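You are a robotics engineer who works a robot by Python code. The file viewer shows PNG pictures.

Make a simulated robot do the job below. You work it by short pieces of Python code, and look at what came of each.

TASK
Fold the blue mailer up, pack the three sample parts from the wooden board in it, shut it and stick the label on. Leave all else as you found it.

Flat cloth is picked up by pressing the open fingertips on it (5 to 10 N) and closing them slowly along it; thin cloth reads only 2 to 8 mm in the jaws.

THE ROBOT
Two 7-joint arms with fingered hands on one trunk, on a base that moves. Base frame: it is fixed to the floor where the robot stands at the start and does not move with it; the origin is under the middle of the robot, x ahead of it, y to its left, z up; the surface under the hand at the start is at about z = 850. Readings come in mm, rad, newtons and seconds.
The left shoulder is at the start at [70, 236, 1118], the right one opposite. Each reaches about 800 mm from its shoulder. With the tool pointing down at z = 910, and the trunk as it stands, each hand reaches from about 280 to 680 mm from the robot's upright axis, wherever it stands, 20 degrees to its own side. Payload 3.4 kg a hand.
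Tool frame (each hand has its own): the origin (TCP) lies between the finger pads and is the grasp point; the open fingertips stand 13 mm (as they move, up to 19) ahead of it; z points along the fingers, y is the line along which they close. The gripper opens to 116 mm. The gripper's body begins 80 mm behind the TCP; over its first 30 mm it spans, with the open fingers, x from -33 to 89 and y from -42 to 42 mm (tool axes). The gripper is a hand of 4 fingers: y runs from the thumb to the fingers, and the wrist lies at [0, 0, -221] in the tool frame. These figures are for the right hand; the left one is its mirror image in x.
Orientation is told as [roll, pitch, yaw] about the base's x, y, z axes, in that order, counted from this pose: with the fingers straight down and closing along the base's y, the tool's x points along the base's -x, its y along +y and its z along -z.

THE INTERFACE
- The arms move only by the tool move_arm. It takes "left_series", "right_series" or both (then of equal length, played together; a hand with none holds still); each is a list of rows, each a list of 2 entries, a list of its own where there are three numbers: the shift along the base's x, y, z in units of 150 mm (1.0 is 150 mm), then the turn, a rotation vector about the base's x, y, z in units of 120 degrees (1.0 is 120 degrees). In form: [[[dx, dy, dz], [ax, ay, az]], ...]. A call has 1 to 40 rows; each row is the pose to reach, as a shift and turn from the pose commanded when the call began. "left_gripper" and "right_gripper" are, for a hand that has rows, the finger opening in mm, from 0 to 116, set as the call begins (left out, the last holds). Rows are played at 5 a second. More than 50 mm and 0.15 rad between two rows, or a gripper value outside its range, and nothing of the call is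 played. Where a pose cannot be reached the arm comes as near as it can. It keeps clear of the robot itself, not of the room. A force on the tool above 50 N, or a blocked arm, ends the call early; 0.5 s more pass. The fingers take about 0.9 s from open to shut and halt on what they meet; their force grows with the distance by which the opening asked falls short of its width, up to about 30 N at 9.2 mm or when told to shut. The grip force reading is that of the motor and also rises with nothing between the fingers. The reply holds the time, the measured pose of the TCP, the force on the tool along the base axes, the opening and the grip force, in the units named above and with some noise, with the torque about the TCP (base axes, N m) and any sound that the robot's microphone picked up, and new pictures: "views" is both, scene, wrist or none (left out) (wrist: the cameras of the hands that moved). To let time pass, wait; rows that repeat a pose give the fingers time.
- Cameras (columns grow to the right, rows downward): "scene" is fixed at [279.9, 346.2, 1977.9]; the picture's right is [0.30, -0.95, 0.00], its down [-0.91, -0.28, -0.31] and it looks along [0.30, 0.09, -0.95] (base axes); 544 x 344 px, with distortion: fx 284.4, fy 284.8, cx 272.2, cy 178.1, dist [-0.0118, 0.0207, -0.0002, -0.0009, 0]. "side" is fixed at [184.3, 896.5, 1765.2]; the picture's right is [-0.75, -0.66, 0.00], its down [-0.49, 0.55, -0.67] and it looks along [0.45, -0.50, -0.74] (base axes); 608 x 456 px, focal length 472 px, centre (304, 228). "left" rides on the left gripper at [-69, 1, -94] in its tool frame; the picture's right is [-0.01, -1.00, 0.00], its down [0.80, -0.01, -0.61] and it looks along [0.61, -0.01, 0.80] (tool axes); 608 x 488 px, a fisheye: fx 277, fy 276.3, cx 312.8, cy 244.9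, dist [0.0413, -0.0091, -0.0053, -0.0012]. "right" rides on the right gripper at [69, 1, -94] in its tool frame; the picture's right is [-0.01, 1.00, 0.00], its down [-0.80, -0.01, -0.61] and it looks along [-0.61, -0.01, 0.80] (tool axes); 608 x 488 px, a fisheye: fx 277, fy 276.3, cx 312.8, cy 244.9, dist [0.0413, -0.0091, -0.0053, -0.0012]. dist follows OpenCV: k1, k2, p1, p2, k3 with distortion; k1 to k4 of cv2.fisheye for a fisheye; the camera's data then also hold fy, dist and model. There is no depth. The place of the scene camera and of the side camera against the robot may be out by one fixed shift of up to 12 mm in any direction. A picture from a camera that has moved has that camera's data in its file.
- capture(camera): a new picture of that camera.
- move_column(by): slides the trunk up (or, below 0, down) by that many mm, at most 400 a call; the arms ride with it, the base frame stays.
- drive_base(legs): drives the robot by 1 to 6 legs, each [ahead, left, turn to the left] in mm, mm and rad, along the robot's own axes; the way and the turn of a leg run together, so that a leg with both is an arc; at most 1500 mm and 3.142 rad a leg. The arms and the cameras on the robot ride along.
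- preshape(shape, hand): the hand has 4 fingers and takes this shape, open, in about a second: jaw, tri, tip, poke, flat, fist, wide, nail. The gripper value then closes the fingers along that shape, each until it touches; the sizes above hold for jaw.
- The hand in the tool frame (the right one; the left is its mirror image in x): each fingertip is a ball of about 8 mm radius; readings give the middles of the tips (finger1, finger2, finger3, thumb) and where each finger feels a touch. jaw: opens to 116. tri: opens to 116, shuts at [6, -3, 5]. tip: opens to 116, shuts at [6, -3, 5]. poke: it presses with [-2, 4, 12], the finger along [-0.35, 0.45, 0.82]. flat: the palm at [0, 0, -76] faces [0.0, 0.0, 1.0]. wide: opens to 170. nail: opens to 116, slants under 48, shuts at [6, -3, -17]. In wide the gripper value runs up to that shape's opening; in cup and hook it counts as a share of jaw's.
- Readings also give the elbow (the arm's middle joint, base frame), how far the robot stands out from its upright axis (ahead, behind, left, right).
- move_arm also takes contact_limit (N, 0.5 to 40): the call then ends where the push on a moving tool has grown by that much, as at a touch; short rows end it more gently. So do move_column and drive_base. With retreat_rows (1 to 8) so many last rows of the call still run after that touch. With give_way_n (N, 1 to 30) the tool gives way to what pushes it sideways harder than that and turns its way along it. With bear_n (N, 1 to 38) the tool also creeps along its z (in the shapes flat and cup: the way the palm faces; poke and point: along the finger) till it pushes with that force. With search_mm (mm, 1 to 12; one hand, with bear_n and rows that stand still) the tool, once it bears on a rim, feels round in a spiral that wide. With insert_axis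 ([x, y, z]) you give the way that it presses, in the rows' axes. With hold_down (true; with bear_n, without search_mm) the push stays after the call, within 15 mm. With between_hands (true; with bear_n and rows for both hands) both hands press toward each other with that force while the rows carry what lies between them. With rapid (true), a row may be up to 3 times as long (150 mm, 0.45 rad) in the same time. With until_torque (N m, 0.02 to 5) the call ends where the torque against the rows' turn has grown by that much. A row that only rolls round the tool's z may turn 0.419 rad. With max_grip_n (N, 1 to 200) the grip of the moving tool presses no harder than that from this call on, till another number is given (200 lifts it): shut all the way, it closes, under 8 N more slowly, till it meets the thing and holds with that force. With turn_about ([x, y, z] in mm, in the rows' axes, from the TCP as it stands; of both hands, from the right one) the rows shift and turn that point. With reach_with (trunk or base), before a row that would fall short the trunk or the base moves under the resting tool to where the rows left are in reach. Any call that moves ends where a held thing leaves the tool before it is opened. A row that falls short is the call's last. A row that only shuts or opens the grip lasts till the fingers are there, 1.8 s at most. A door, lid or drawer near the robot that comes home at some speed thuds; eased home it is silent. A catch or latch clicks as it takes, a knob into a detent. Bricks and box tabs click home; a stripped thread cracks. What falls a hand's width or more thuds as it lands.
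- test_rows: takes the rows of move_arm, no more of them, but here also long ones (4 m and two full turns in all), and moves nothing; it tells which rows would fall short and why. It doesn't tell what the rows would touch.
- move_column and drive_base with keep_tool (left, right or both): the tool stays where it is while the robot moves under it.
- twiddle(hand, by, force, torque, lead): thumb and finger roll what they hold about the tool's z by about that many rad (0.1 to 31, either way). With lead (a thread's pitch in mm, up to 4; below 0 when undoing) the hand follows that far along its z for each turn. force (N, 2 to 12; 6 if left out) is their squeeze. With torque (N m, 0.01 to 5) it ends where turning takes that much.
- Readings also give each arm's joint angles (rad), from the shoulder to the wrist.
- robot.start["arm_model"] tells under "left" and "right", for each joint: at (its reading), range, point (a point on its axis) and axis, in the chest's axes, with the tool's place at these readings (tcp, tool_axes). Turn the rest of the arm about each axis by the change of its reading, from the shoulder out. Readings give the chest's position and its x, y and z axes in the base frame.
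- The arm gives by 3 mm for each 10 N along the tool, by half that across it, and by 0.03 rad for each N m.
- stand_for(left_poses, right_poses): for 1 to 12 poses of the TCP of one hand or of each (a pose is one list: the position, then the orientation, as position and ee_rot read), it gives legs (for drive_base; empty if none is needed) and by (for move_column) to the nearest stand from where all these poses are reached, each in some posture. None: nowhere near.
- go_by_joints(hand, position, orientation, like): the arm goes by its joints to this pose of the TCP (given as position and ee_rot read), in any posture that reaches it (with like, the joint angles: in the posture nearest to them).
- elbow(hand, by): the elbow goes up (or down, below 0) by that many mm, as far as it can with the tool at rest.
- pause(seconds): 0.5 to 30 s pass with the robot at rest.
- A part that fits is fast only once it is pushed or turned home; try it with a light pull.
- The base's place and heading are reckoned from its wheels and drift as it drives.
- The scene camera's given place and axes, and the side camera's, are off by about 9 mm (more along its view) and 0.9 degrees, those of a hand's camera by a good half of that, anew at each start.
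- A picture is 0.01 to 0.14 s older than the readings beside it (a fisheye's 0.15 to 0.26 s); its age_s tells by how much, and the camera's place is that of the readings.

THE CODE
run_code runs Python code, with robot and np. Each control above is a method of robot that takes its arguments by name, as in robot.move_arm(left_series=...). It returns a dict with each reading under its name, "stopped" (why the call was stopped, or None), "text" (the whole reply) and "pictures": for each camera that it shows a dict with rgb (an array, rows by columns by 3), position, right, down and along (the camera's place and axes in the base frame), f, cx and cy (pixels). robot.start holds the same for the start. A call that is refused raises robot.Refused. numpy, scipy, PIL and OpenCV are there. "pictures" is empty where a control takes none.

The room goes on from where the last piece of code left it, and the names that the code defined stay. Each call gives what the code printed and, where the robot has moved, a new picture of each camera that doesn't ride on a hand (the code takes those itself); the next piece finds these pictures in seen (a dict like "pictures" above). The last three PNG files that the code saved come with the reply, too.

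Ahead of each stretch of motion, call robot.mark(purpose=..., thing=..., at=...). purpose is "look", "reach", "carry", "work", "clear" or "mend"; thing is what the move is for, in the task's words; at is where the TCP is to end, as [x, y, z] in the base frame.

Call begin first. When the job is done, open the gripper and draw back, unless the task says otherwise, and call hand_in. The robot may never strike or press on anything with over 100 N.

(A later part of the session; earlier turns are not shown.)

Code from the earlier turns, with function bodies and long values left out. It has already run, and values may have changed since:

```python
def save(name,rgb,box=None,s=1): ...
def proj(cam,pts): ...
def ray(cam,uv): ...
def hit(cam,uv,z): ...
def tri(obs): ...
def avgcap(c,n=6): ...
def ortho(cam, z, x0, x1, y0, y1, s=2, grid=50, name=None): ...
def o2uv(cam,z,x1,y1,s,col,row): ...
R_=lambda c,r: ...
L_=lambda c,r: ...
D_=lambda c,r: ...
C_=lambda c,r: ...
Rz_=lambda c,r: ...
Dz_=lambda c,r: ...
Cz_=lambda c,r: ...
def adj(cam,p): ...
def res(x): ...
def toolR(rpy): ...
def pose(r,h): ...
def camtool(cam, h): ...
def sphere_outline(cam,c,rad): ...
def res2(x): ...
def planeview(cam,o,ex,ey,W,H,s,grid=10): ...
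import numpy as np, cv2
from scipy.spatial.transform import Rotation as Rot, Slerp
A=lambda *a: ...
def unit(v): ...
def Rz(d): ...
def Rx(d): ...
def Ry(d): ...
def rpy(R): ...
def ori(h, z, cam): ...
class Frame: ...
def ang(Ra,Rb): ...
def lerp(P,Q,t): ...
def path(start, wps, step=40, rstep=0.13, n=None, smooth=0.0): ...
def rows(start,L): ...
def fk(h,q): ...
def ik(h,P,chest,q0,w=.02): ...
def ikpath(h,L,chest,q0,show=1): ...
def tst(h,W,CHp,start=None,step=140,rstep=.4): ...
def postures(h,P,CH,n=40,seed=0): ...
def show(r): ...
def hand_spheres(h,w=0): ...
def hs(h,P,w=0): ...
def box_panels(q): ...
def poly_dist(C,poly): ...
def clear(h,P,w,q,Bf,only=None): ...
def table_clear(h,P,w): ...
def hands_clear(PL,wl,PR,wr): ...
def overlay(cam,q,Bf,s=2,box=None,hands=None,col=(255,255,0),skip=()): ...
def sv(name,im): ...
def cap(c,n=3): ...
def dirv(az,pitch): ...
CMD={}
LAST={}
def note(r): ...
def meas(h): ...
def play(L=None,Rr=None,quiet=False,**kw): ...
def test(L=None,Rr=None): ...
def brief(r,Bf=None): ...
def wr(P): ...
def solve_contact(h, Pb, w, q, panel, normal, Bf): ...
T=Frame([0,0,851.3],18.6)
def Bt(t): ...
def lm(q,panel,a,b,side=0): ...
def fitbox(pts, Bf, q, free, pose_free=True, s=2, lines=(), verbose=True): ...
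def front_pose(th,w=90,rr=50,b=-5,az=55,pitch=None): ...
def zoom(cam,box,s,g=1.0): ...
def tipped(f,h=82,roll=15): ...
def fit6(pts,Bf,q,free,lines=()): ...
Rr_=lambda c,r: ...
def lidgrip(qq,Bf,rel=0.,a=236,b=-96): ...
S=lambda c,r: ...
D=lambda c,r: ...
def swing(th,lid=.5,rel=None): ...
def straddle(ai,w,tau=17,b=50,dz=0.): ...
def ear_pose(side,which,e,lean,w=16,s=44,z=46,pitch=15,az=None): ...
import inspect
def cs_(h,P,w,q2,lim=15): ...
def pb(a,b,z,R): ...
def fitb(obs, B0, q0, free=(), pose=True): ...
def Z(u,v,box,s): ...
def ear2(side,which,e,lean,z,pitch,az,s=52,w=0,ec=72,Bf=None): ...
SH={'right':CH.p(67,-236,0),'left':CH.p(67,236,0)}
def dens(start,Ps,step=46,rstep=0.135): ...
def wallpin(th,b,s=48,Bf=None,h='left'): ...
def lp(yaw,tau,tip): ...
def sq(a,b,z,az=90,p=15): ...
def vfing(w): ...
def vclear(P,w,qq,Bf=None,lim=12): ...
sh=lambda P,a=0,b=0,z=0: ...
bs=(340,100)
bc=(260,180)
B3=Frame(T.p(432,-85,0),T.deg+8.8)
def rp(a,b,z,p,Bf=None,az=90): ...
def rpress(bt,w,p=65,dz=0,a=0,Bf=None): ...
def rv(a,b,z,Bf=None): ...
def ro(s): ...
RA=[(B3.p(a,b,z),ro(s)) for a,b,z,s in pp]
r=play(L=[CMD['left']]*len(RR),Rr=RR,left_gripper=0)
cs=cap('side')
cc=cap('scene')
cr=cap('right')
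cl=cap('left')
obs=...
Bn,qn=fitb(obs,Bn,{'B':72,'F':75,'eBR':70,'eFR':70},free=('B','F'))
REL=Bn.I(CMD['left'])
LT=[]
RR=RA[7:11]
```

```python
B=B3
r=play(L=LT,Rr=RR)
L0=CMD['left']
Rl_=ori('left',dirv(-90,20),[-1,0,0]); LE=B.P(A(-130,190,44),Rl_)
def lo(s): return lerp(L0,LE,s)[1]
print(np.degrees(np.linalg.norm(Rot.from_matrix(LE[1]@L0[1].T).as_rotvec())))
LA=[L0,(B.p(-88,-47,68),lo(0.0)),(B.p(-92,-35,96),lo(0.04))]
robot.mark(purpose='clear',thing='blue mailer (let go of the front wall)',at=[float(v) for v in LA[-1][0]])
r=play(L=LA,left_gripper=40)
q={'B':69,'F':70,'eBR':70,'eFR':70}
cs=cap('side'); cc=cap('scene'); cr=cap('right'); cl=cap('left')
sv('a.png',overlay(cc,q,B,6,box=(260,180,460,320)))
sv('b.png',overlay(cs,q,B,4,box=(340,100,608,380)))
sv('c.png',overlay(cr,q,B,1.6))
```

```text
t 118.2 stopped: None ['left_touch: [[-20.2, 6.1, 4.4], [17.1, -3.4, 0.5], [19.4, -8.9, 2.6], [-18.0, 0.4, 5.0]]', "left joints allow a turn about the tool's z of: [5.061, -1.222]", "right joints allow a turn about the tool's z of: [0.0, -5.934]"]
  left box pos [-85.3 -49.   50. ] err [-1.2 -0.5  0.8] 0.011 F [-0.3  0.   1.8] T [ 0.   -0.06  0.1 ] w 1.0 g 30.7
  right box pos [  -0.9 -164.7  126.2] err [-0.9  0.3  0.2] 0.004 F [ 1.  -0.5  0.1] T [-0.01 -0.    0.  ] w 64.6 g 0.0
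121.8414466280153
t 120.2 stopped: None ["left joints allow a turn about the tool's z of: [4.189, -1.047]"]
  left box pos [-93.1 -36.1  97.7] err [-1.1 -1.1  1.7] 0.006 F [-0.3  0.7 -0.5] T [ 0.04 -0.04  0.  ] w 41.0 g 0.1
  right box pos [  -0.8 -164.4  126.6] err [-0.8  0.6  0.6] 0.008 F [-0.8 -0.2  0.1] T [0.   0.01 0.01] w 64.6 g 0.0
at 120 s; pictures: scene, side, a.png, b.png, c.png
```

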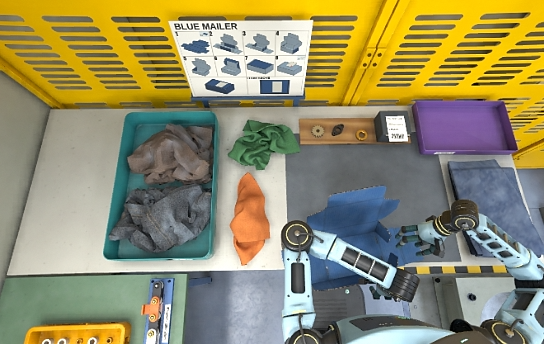

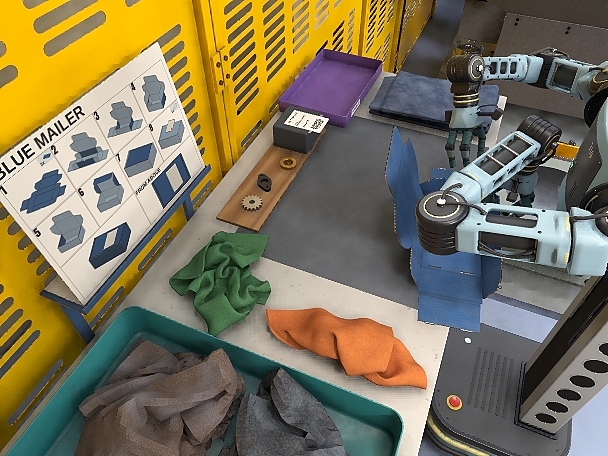

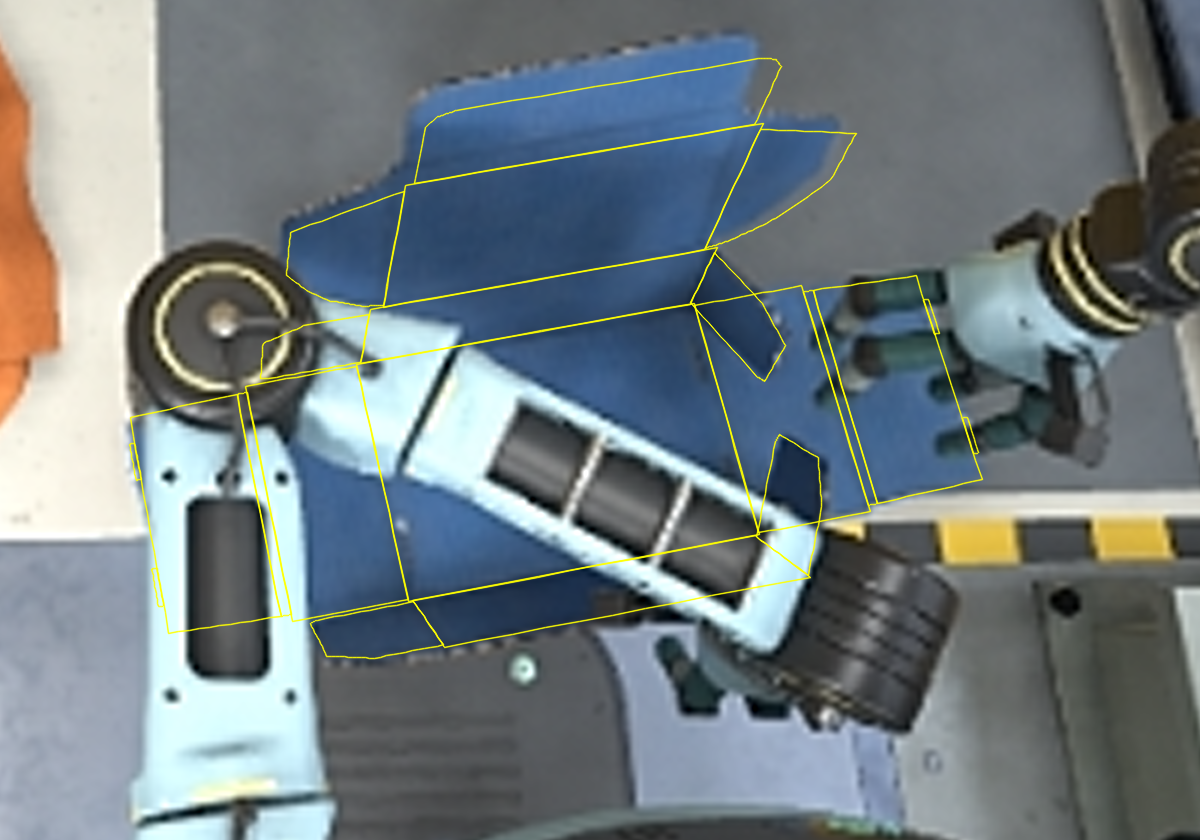

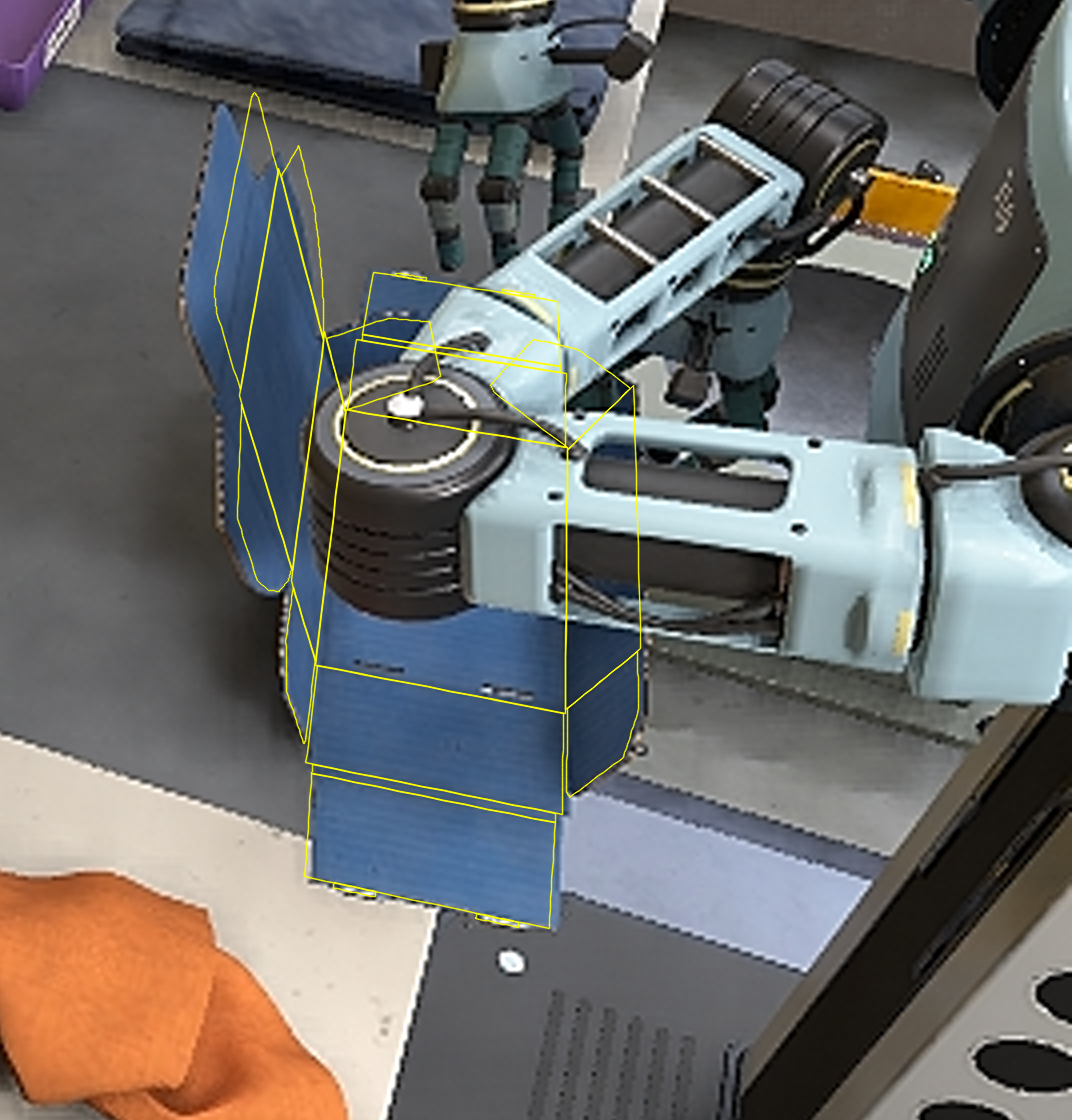

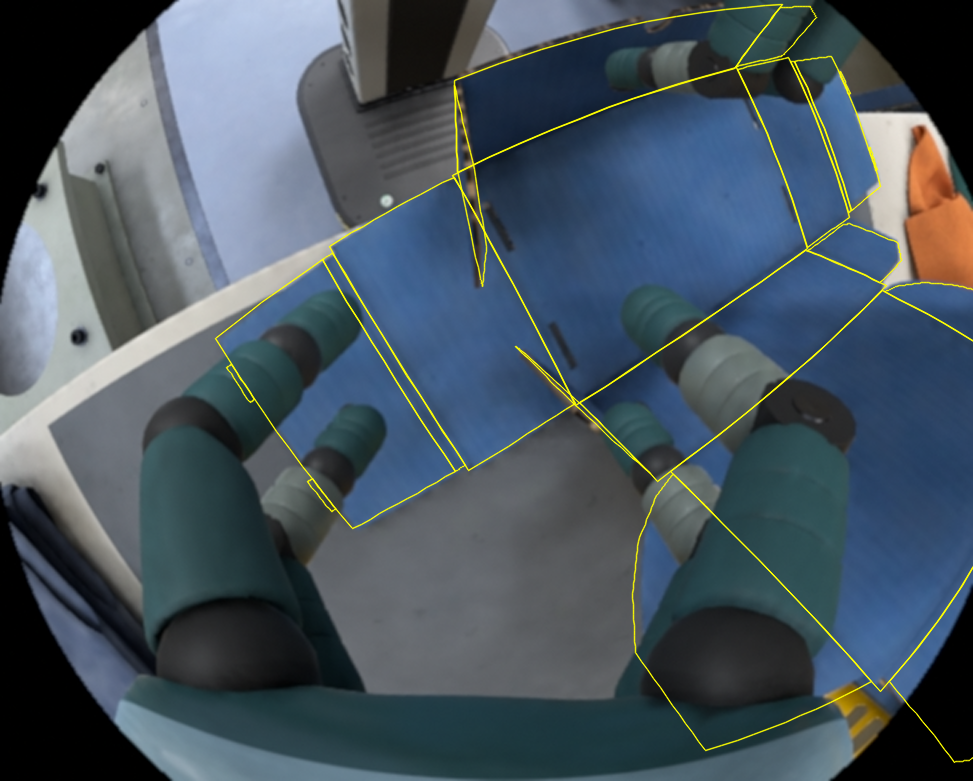

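```python
B=Frame(B.p(-1,1.5,0),B.deg+0.3)
q={'B':65,'F':68,'eBR':70,'eFR':70}
LB=[];LF=[]
for e,lean,z,p in [(0,68,34,30),(20,78,33,30),(40,81,34,29),(60,79,37,25),(80,74,41,20),(100,69,43,17),(118,66,45,16),(135,63,46,16)]:
    Pb,qq=ear2('L','B',e,lean,z,p,-104,ec=74); P=B.P(*Pb); LB.append(P); q2=dict(q); q2.update(qq)
    print('B',e,np.round(Pb[0],1),cs_('left',P,0,q2,9),round(float(table_clear('left',P,0)[0]),1),hands_clear(P,0,rv(-4,-44,14,B),64),round(np.linalg.norm(wr(P)-SH['left'])))
for e,lean,z,p in [(0,72,38,21),(20,84,38,21),(40,86,39,21),(60,82,40,20),(80,76,42,18),(100,71,43,17),(118,68,45,16),(135,65,46,16)]:
    Pb,qq=ear2('L','F',e,lean,z,p,-96,ec=94); P=B.P(*Pb); LF.append(P); q2=dict(q,eBL=70); q2.update(qq)
    print('F',e,np.round(Pb[0],1),cs_('left',P,0,q2,9),round(float(table_clear('left',P,0)[0]),1),hands_clear(P,0,rv(-4,-44,14,B),64),round(np.linalg.norm(wr(P)-SH['left'])))
L0=CMD['left']; LE=(B.p(130,178,38),LB[0][1])
print(np.degrees(np.linalg.norm(Rot.from_matrix(LE[1]@L0[1].T).as_rotvec())))
pp=[(-72,-18,102),(-42,6,104),(-14,34,104),(6,64,104),(18,96,102),(26,128,100),(32,158,96),(40,184,90),(54,204,82),(74,214,72),(96,216,62),(116,210,52),(130,197,44),(134,180,38),(128,166,35)]
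LA=[(B.p(*p),lerp(L0,LE,min(1,(i+1)/15))[1]) for i,p in enumerate(pp)]
RB=[CMD['right']]+[(B.p(a,b,z),ro(s)) for a,b,z,s in [(0,-160,125,.72),(0,-150,123,.78),(-1,-136,120,.84),(-2,-112,116,.90),(-3,-82,110,.96),(-4,-56,94,1),(-4,-45,62,1),(-4,-44,36,1),(-4,-44,20,1),(-4,-44,11,1),(-4,-44,6,1),(-4,-44,6,1),(-4,-44,6,1),(-4,-44,6,1)]]
for P,Q in zip(LA,RB): print(np.round(B.I(P)[0]),cs_('left',P,20,q,12),round(np.linalg.norm(wr(P)-SH['left'])),hands_clear(P,20,Q,64),cs_('right',Q,64,q,10))
print(len(dens(L0,LA,50,0.15)),len(dens(CMD['right'],RB,50,0.15)))
test(L=LA,Rr=RB)
```

```text
B 0 [119.  163.5  34. ] {'eBL': (-0.3, 5)} 8.5 151.9 418
B 20 [ 91.7 166.3  33. ] {'eBL': (-0.4, 7)} 7.5 142.8 396
B 40 [ 70. 164.  34.] {'eBL': (-0.0, 7)} 7.8 134.4 379
B 60 [ 46.5 156.3  37. ] {'eBL': (-0.1, 7), 'oL': (6.1, 3), 'sL': (5.9, 3), 'iL': (6.1, 3)} 8.2 123.5 367
B 80 [ 26.4 138.4  41. ] {'eBL': (-0.3, 7), 'oL': (6.6, 3)} 9.2 101.2 359
B 100 [ 17.8 121.7  43. ] {'eBL': (-0.4, 7), 'oL': (6.8, 3)} 9.4 83.1 356
B 118 [ 20.5 104.6  45. ] {'eBL': (-0.0, 7), 'oL': (8.3, 3)} 10.9 67.2 357
B 135 [29.7 91.4 46. ] {'eBL': (-0.1, 7)} 11.9 57.9 363
F 0 [-119.5  169.1   38. ] {'eFL': (-0.4, 5)} 75.3 149.8 263
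F 20 [-87.1 170.2  38. ] {'eFL': (-0.4, 7), 'iL': (5.0, 3)} 44.6 138.5 278
F 40 [-67.3 166.4  39. ] {'eFL': (-0.3, 7), 'sL': (8.0, 3), 'iL': (6.0, 3)} 26.7 130.2 285
F 60 [-51.7 156.7  40. ] {'eFL': (-0.2, 7), 'oL': (7.1, 3), 'sL': (6.4, 3), 'iL': (6.4, 3)} 14.1 118.6 293
F 80 [-35.1 140.4  42. ] {'eFL': (-0.0, 7), 'oL': (7.1, 3)} 9.7 102.3 303
F 100 [-22.7 117.   43. ] {'eFL': (-0.5, 7), 'oL': (7.5, 3)} 10.1 80.5 308
F 118 [-20.6  99.4  45. ] {'eFL': (-0.5, 7), 'eBL': (7.7, 3), 'oL': (8.9, 3)} 11.5 63.0 308
F 135 [-27.   84.7  46. ] {'eFL': (-0.3, 7)} 12.5 48.0 302
108.10903939012184
[-72. -18. 102.] {} 301 73.3 {}
[-42.   6. 104.] {} 295 88.3 {}
[-14.  34. 104.] {} 294 100.1 {}
[  6.  64. 104.] {} 294 113.7 {}
[ 18.  96. 102.] {} 294 115.9 {}
[ 26. 128. 100.] {} 296 117.5 {}
[ 32. 158.  96.] {} 303 119.1 {}
[ 40. 184.  90.] {} 317 132.5 {}
[ 54. 204.  82.] {} 340 155.6 {}
[ 74. 214.  72.] {} 368 172.8 {'base': (4.4, 7)}
[ 96. 216.  62.] {} 396 184.8 {'base': (-4.6, 7)}
[116. 210.  52.] {} 419 191.1 {'base': (-9.0, 7)}
[130. 197.  44.] {'eBL': (9.2, 7)} 433 183.3 {'base': (-9.0, 7)}
[134. 180.  38.] {'eBL': (6.1, 7)} 435 169.4 {'base': (-9.0, 7)}
[128. 166.  35.] {'eBL': (1.7, 6)} 426 154.1 {'base': (-9.0, 7)}
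15 15
15 rows: every row is in reach
at 120 s; pictures: scene, side
```

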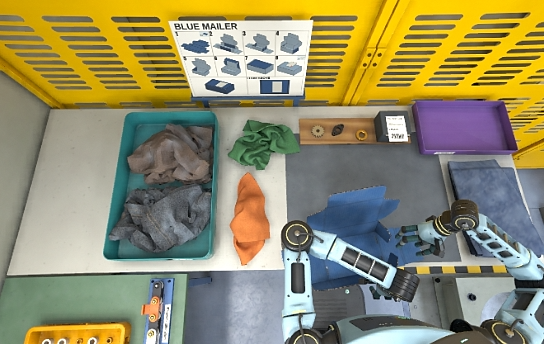

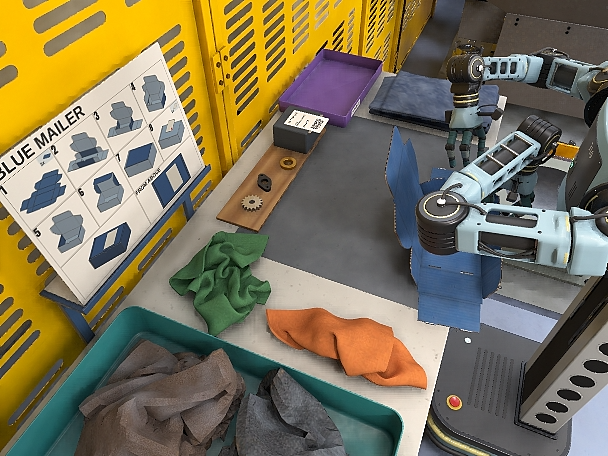

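```python
robot.mark(purpose='reach',thing='blue mailer (hold the base, reach the left back ear)',at=[float(v) for v in LA[-1][0]])
r=play(L=LA,Rr=RB,left_gripper=0)
cs=cap('side'); cc=cap('scene'); cr=cap('right'); cl=cap('left')
sv('a.png',overlay(cc,q,B,5,box=(240,180,460,320)))
sv('b.png',overlay(cl,q,B,1.6))
sv('c.png',overlay(cr,q,B,1.4))
```

```text
t 124.4 stopped: None ['right_touch: [[19.3, 43.6, 13.0], [-18.5, 43.0, 12.9], [-18.4, -43.0, 12.4], [17.7, -44.1, 13.0]]', "left joints allow a turn about the tool's z of: [4.712, -1.571]", "right joints allow a turn about the tool's z of: [0.175, -6.109]"]
  left box pos [127.7 168.   35. ] err [-0.3  2.   0. ] 0.004 F [ 0.1  0.5 -0.2] T [ 0.02 -0.01 -0.02] w 0.0 g 30.0
  right box pos [ -5.4 -42.4  15.6] err [-1.4  1.6  9.6] 0.002 F [-0.5 -2.6 25.3] T [-0.05  0.08  0.03] w 64.3 g 0.1
at 124 s; pictures: scene, side, a.png, b.png, c.png
```

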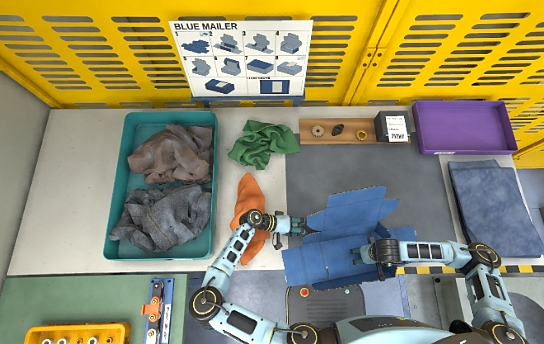

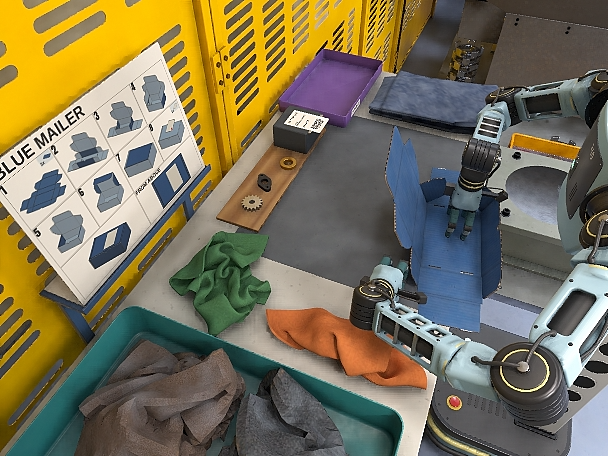

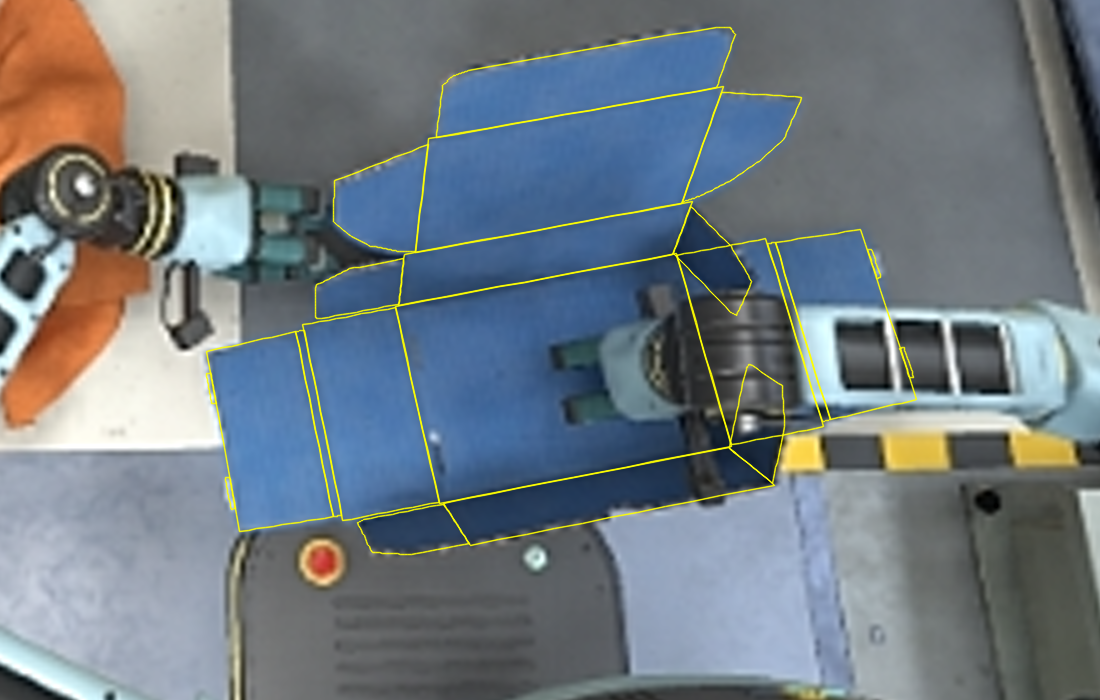

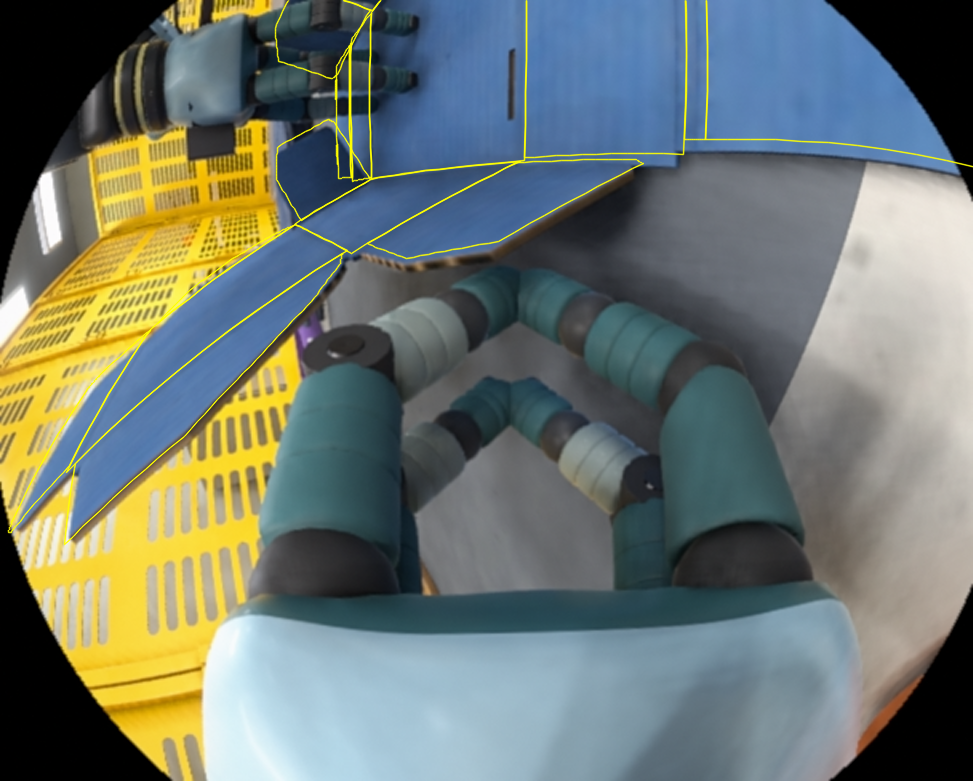

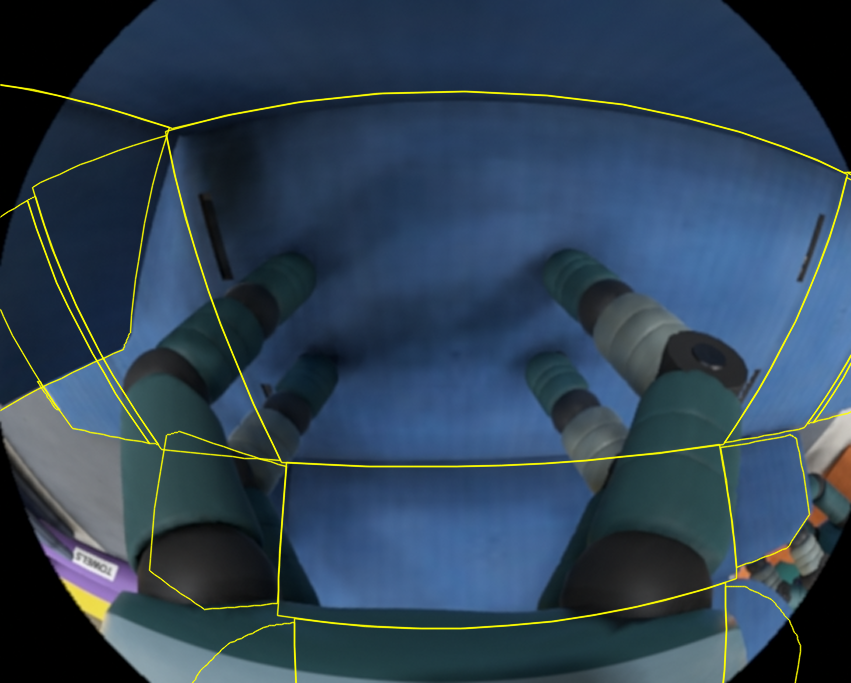

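```python
Ra,Rb=LB[-1][1],LF[0][1]
rm=lambda s: lerp((np.zeros(3),Ra),(np.zeros(3),Rb),s)[1]
back=[(B.p(24,120,47),rm(0)),(B.p(14,158,49),rm(.1)),(B.p(-10,188,49),rm(.3)),(B.p(-55,200,47),rm(.55)),(B.p(-100,198,44),rm(.8)),(B.p(-132,188,41),rm(1)),(B.p(-133,171,39),rm(1))]
LL=dens(CMD['left'],[lerp(LB[0],LB[1],.3),LB[1],lerp(LB[1],LB[2],.6)]+LB[2:]+[LB[-1]]+back,rstep=.145)
print(len(LL)); 
robot.mark(purpose='work',thing='blue mailer (fold left back ear in)',at=[float(v) for v in LL[-1][0]])
r=play(L=LL)
q={'B':65,'F':68,'eBR':70,'eFR':70,'eBL':70}
cs=cap('side'); cc=cap('scene'); cl=cap('left')
sv('a.png',overlay(cc,q,B,5,box=(240,180,460,320)))
sv('b.png',overlay(cl,q,B,1.6))
```

```text
18
t 129.2 stopped: None ['right_touch: [[19.5, 44.3, 13.3], [-16.5, 43.3, 12.6], [-16.9, -44.7, 12.9], [17.2, -42.7, 13.3]]', "left joints allow a turn about the tool's z of: [3.84, -3.491]"]
  left box pos [-134.4  173.9   38.7] err [-1.4  2.9 -0.3] 0.005 F [-0.6 -0.8  0.4] T [-0.01 -0.02 -0.03] w 0.0 g 29.8
  right box pos [ -5.6 -41.9  15.3] err [-1.6  2.1  9.3] 0.006 F [ 1.7 -0.4 23. ] T [-0.15  0.09  0.03] w 62.9 g 0.2
at 129 s; pictures: scene, side, a.png, b.png
```

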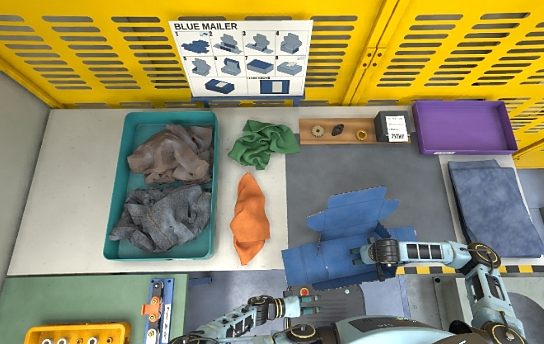

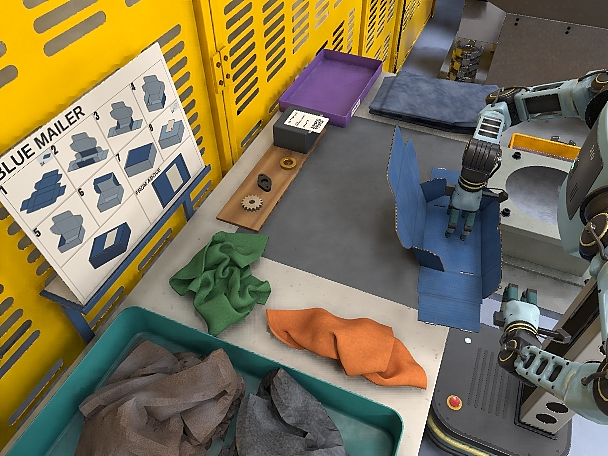

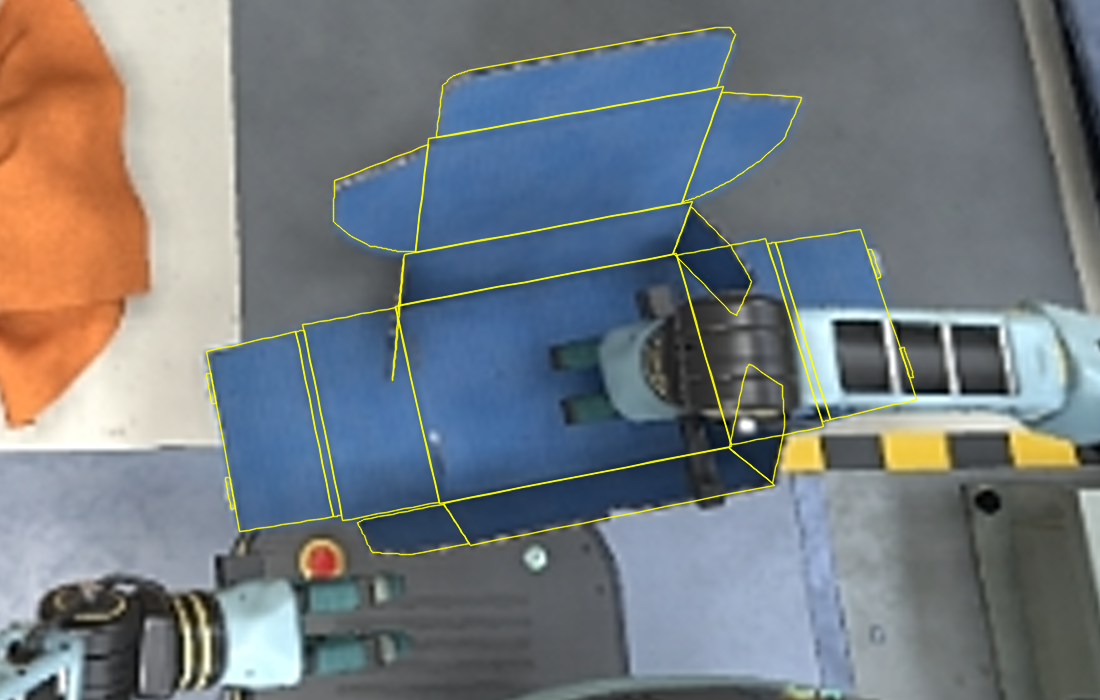

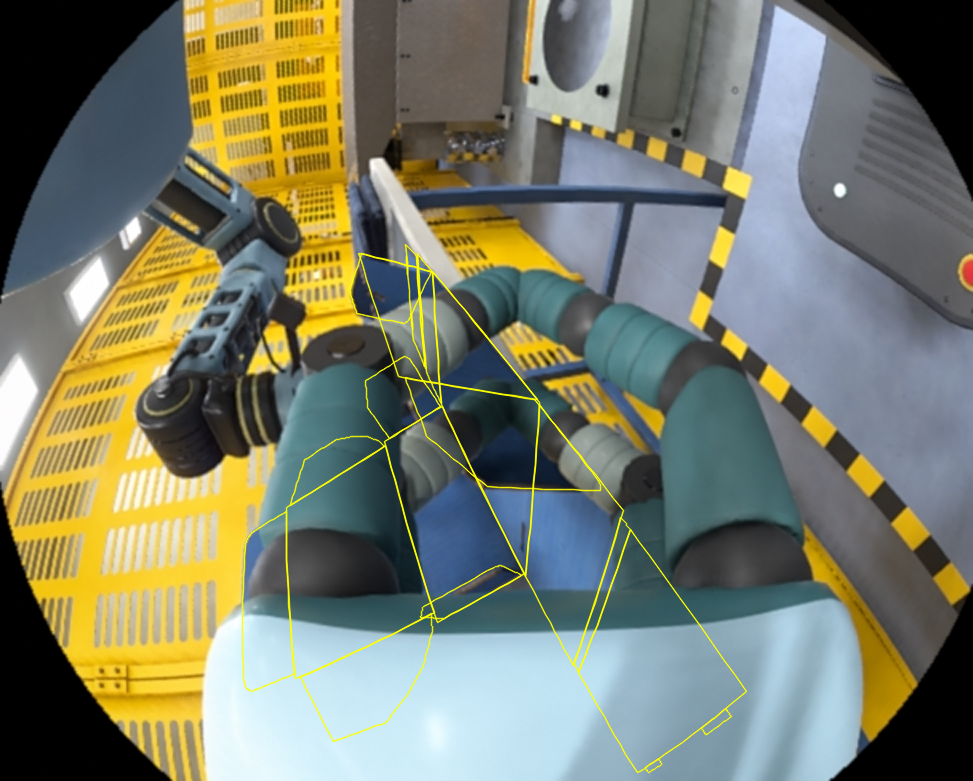

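```python
def lside(a,b,z,phi,Bf=None,h='left'):
    sg=1 if h=='left' else -1
    return (Bf or B).P(A(a,sg*b,z),ori(h,dirv(-90*sg,phi),[-1,0,0]))
Ra=LF[-1][1]; Rb=lside(0,0,0,6)[1]
back=[(B.p(-22,116,48),rm(0)),(B.p(-22,156,50),rm(0)),(B.p(-40,190,50),rm(.15)),(B.p(-76,214,48),rm(.45)),(B.p(-108,226,40),rm(1))]
LL=dens(CMD['left'],[lerp(LF[0],LF[1],.2),lerp(LF[0],LF[1],.7),LF[1]]+LF[2:]+[LF[-1]]+back,rstep=.145)
for P in back: print(cs_('left',P,0,dict(q,eFL=70),10))
test(L=LL)
robot.mark(purpose='work',thing='blue mailer (fold left front ear in)',at=[float(v) for v in LL[-1][0]])
r=play(L=LL)
q={'B':65,'F':67,'eBR':70,'eFR':70,'eBL':70,'eFL':70}
cs=cap('side'); cc=cap('scene'); cl=cap('left')
sv('a.png',overlay(cc,q,B,5,box=(240,180,460,320)))
sv('b.png',overlay(cl,q,B,1.6))
sv('c.png',overlay(cs,q,B,4,box=(340,100,608,380)))
```

```text
{'eFL': (-10.8, 4), 'eBL': (9.6, 4)}
{}
{}
{'iL': (9.5, 3)}
{}
15 rows: every row is in reach
t 132.8 stopped: None ['right_touch: [[18.5, 45.9, 13.1], [-17.9, 44.0, 12.5], [-17.8, -43.7, 13.0], [19.4, -44.5, 12.9]]', "left joints allow a turn about the tool's z of: [3.142, -2.793]"]
  left box pos [-107.2  228.8   40.7] err [0.8 2.8 0.7] 0.006 F [ 0.4 -0.9 -0.2] T [ 0.03 -0.01  0.  ] w 0.0 g 29.9
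  right box pos [ -5.4 -41.2  13.9] err [-1.4  2.8  7.9] 0.004 F [ 0.2 -0.2 24.1] T [-0.01  0.02  0.  ] w 64.2 g 0.0
at 133 s; pictures: scene, side, a.png, b.png, c.png
```

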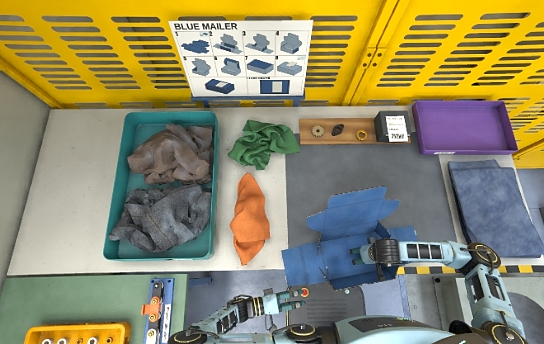

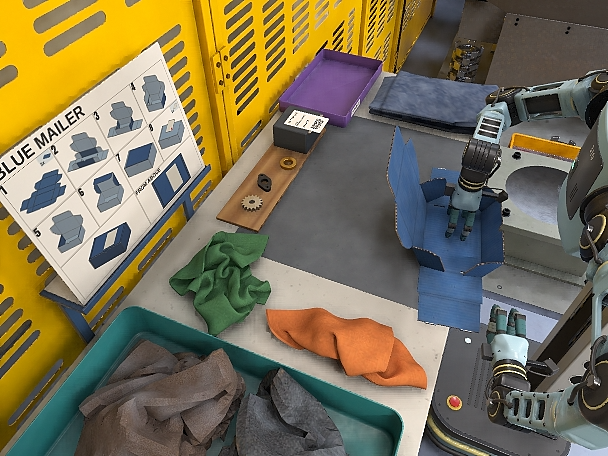

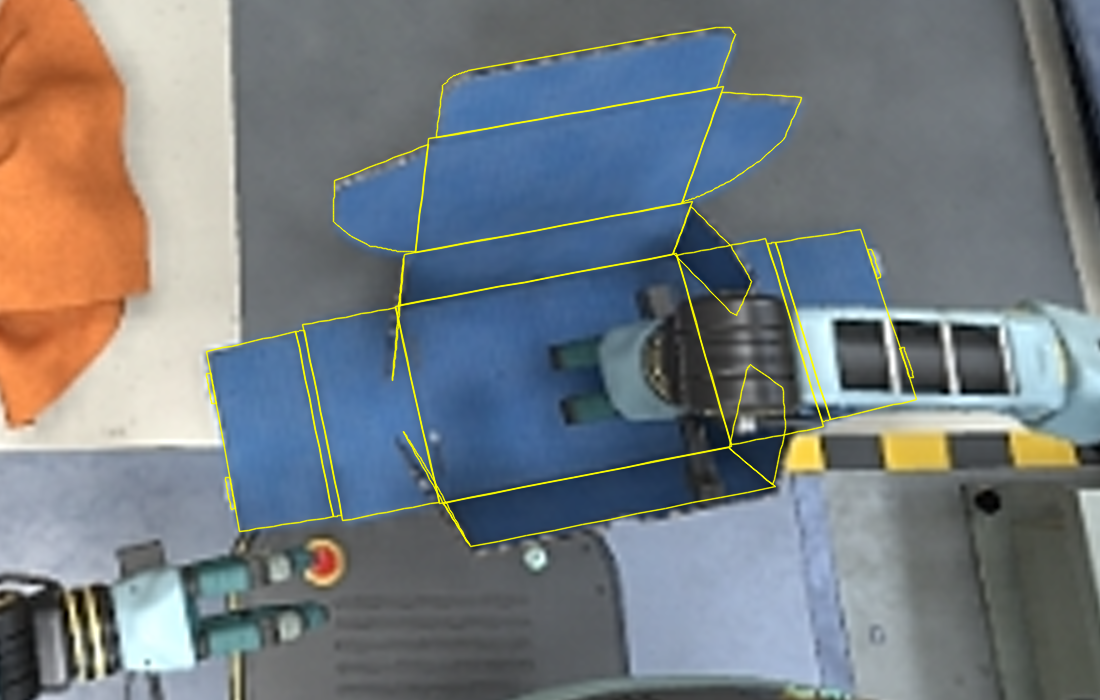

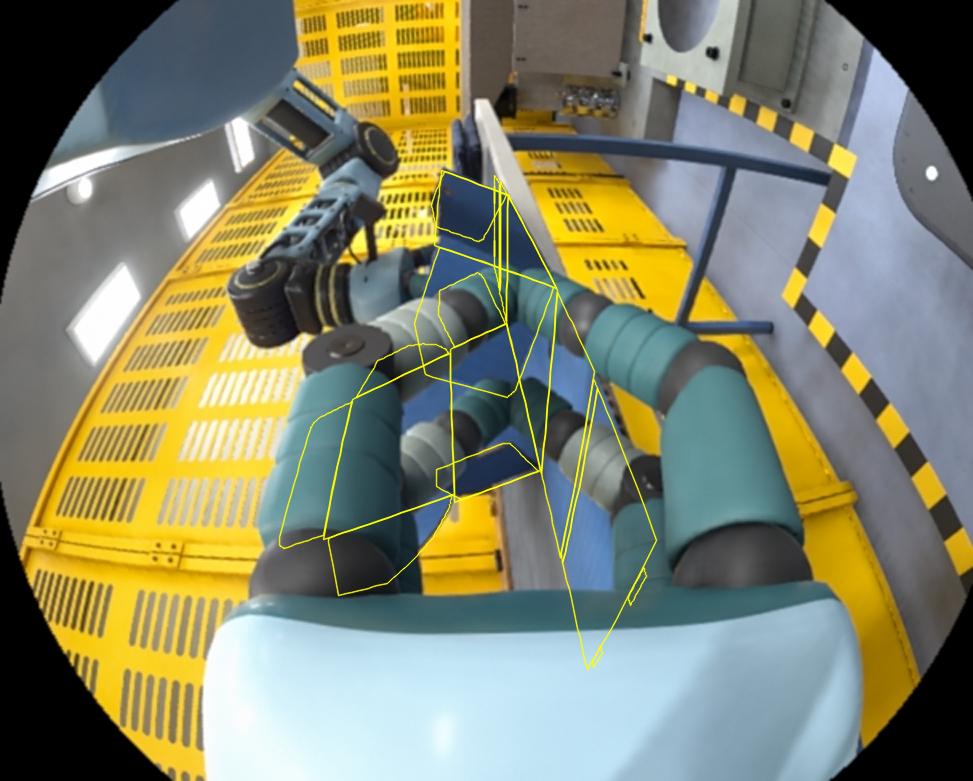

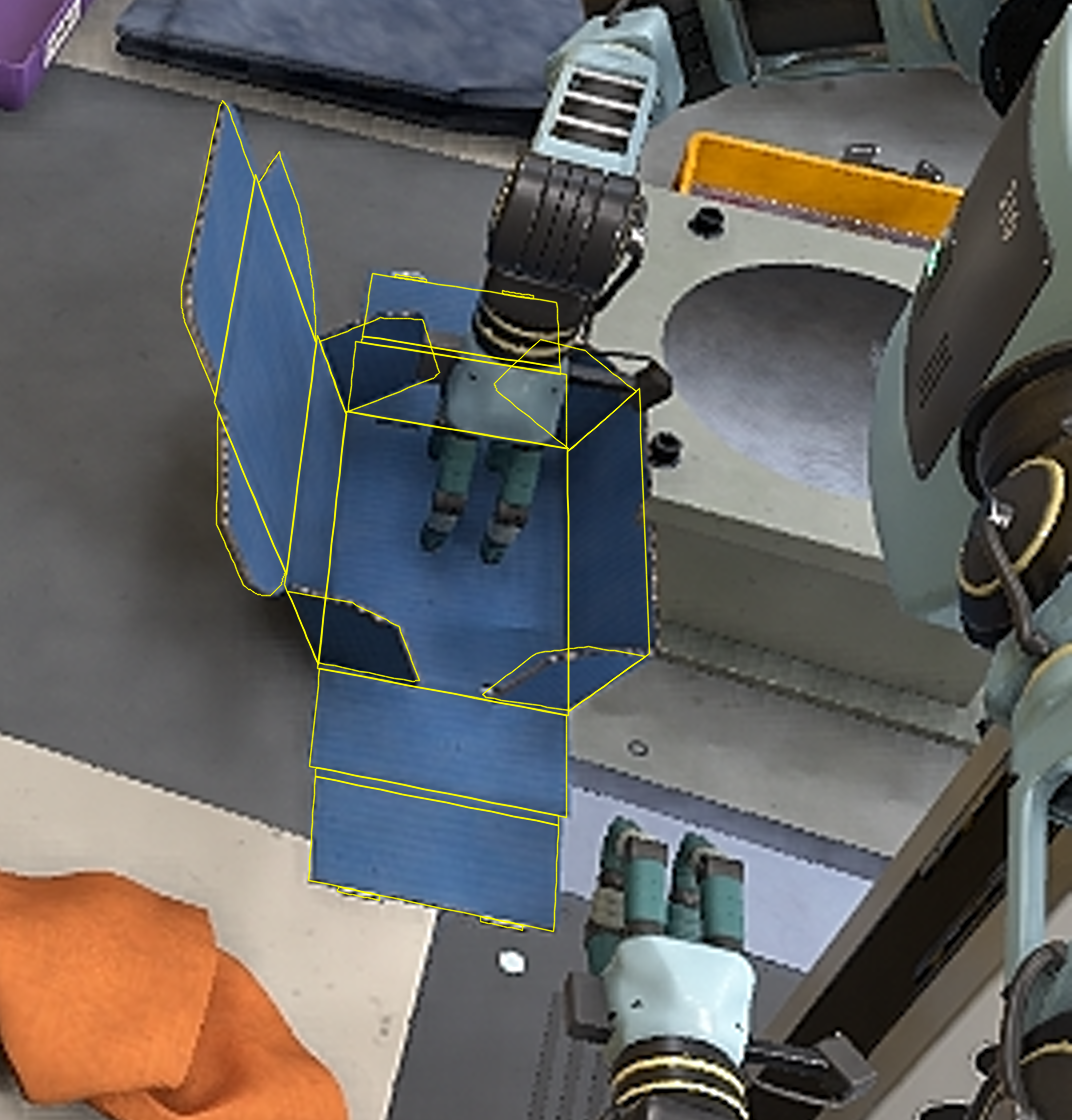

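```python
def tcp_from_O(O,phi,w):
    f=np.radians(phi); D=w+16
    return np.array(O)+D/2*A(-np.sin(f),np.cos(f),0)[:2]+5*A(np.cos(f),np.sin(f),0)[:2]
def Oc(th,r):
    t=np.radians(th); return np.array([113.5+r*np.cos(t)+9.3*np.sin(t),1.3+r*np.sin(t)-9.3*np.cos(t)])
def sidepose(a,O,phi,w,h='left',Bf=None):
    b,z=tcp_from_O(O,phi,w); return lside(a,b,z,phi,Bf,h)
W=44
SL=[lside(-106,227,24,2),lside(-98,227,13,0),lside(-74,227,13,0),lside(-55,227,17,0)]
for th,a in [(7,-54),(18,-54),(30,-54),(42,-52),(54,-42),(66,-26),(78,-10),(88,-2),(95,0)]:
    SL.append(sidepose(a,Oc(th,108),0,W))
SL+= [sidepose(0,(118,92),0,W),sidepose(0,(120,79),0,W)]
SR=[sidepose(0,O,phi,W) for O,phi in [((121,76),8),((122,73),16),((122.5,70),24),((122.8,66),32),((122.8,62),40),((122.8,58),48),((122.8,55),57),((122.8,52),65),((122.8,50),73),((122.8,49),82),((122.8,48),90)]]
for P in SL+SR:
    print(np.round(B.I(P)[0]),round(float(table_clear('left',P,W)[0])),round(np.linalg.norm(wr(P)-SH['left'])),hands_clear(P,W,meas('right'),64),{k:v for k,v in cs_('left',P,W,dict(q,eFL=90,eBL=90),8).items() if k[0] not in 'osi'})
test(L=dens(CMD['left'],SL+SR,50,.15))
```

```text
[-106.  227.   24.] 60 366 198.0 {}
[-98. 227.  13.] 48 383 197.0 {}
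[-74. 227.  13.] 26 390 192.2 {}
[-55. 227.  17.] 11 393 190.1 {}
[-54. 227.  35.] 17 379 190.3 {}
[-54. 224.  56.] 20 361 188.6 {}
[-54. 217.  77.] 30 341 179.7 {}
[-52. 205.  97.] 43 322 168.6 {}
[-42. 190. 113.] 55 307 155.3 {}
[-26. 171. 126.] 66 298 141.2 {}
[-10. 150. 135.] 75 294 123.6 {}
[ -2. 132. 139.] 79 291 108.4 {}
[ -0. 118. 140.] 80 288 97.2 {}
[ -0. 123. 122.] 62 301 93.7 {}
[ -0. 125. 109.] 49 311 91.5 {'eFL': (7.5, 7)}
[ -0. 122. 106.] 52 290 91.8 {'eFL': (7.1, 7)}
[ -0. 119. 103.] 55 270 92.1 {'eFL': (6.9, 7)}
[ -0. 115.  99.] 58 251 89.5 {'eFL': (6.5, 7), 'eBL': (7.4, 7)}
[  0. 111.  94.] 58 236 82.6 {'eFL': (5.7, 7), 'eBL': (6.5, 7)}
[ -0. 107.  88.] 54 225 72.3 {'eFL': (4.8, 7), 'eBL': (5.5, 7)}
[ -0. 104.  82.] 50 218 61.5 {'eFL': (4.1, 7), 'eBL': (4.6, 7)}
[ -0. 100.  76.] 47 217 50.9 {'eFL': (3.6, 7), 'eBL': (4.0, 7)}
[ 0. 98. 69.] 44 223 42.4 {'eFL': (3.3, 7), 'eBL': (3.5, 7)}
[ 0. 96. 64.] 42 234 36.0 {'eFL': (3.1, 7), 'eBL': (3.3, 7)}
[ 0. 94. 58.] 41 252 31.8 {'eFL': (3.0, 7), 'eBL': (3.2, 7)}
[-0. 93. 53.] 40 273 24.2 {'eFL': (2.9, 7), 'eBL': (3.1, 7)}
28 rows: left hand would fall short: row 20, 21, 22, 23, 24, 25, 26, 27, 28 (row 20: joint 4 at its end (1 is at the shoulder); short by 7.0 mm and 0.14 rad; another posture of the arm reaches the last pose; with reach_with the robot looks for a place from which the rows are in reach)
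at 133 s; pictures: scene, side
```

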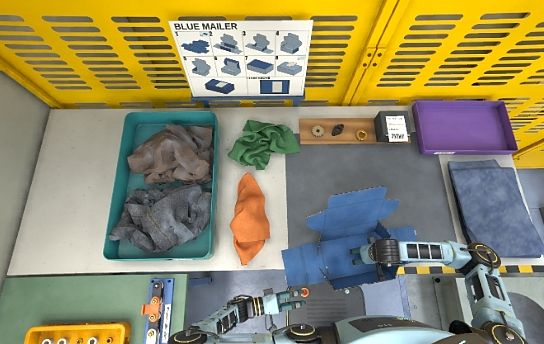

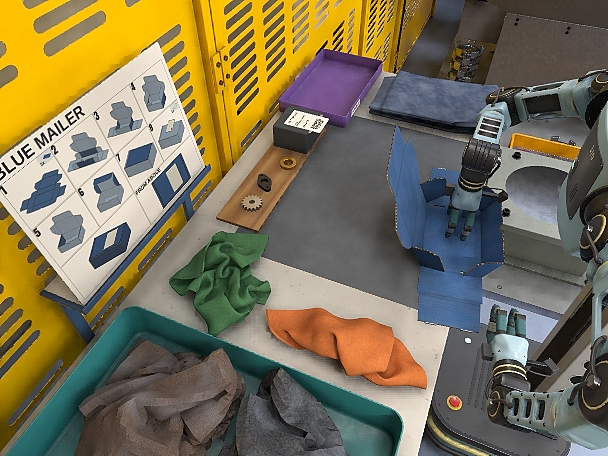

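```python
def sidepose(a,O,phi,w,h='left',Bf=None,beta=0):
    Bf=Bf or B
    b,z=tcp_from_O(O,phi,w); P=Bf.I(lside(a,b,z,phi,Bf,h))
    zt=P[1][:,2]; z2=unit(zt*np.cos(np.radians(beta))+A(-1,0,0)*np.sin(np.radians(beta)))
    return Bf.P(P[0],ori(h,z2,[-1,0,0]))
ROLL=[((121,76),7,2,3),((122,73),14,4,6),((122.5,70),21,6,9),((122.8,67),28,8,11),((122.8,63),36,10,12),((122.8,60),44,10,12),((122.8,57),52,10,12),((122.8,54),60,10,11),((122.8,52),68,8,9),((122.8,50),75,6,6),((122.8,49),83,3,3),((122.8,48),90,0,0)]
SR=[sidepose(a,O,phi,W,beta=be) for O,phi,a,be in ROLL]
print([round(np.linalg.norm(wr(P)-SH['left'])) for P in SR],[hands_clear(P,W,meas('right'),64) for P in SR],len(dens(SL[-1],SR,50,.15)))
test(L=dens(CMD['left'],SL+SR,50,.15))
```

```text
[302, 295, 291, 286, 280, 273, 270, 268, 265, 263, 266, 273] [np.float64(91.1), np.float64(90.6), np.float64(89.8), np.float64(84.0), np.float64(74.3), np.float64(64.2), np.float64(54.5), np.float64(46.1), np.float64(39.3), np.float64(34.9), np.float64(31.9), np.float64(24.2)] 12
27 rows: left hand would fall short: row 27 (row 27: joint 6, 7 at its end (1 is at the shoulder); short by 5.0 mm and 0.14 rad; another posture of the arm reaches the last pose; with reach_with the robot looks for a place from which the rows are in reach)
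at 133 s; pictures: scene, side
```

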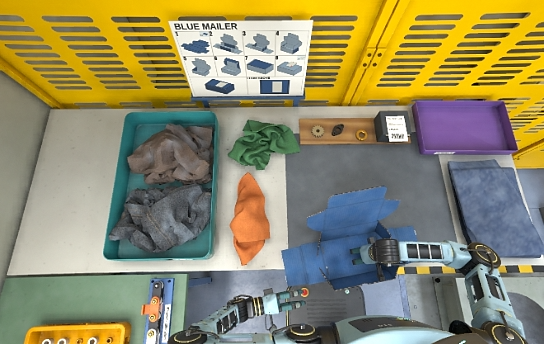

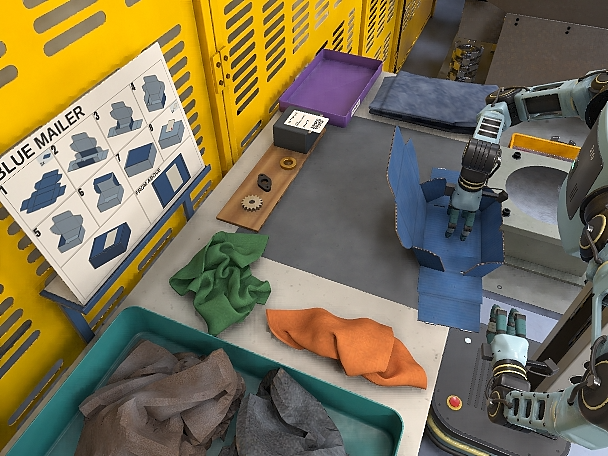

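```python
for h in ('left','right'):
    print(h,[np.round(j['range'],2).tolist() for j in robot.start['arm_model'][h]['joints']] if 'joints' in robot.start['arm_model'][h] else robot.start['arm_model'][h].keys())
    print(LAST[h+'_joint angles'],np.round(T.inv(np.array(LAST[h+'_elbow']))))
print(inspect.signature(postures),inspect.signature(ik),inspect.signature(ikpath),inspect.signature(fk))
```

```text
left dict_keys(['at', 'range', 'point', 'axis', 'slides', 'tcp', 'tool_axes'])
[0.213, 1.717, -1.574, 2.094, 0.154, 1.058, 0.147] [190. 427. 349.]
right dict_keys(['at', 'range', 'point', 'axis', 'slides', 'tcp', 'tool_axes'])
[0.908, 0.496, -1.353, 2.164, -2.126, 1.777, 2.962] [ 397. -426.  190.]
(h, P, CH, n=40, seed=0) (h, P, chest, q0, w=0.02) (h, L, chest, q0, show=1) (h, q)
at 133 s; pictures: none, as the robot has not moved
```

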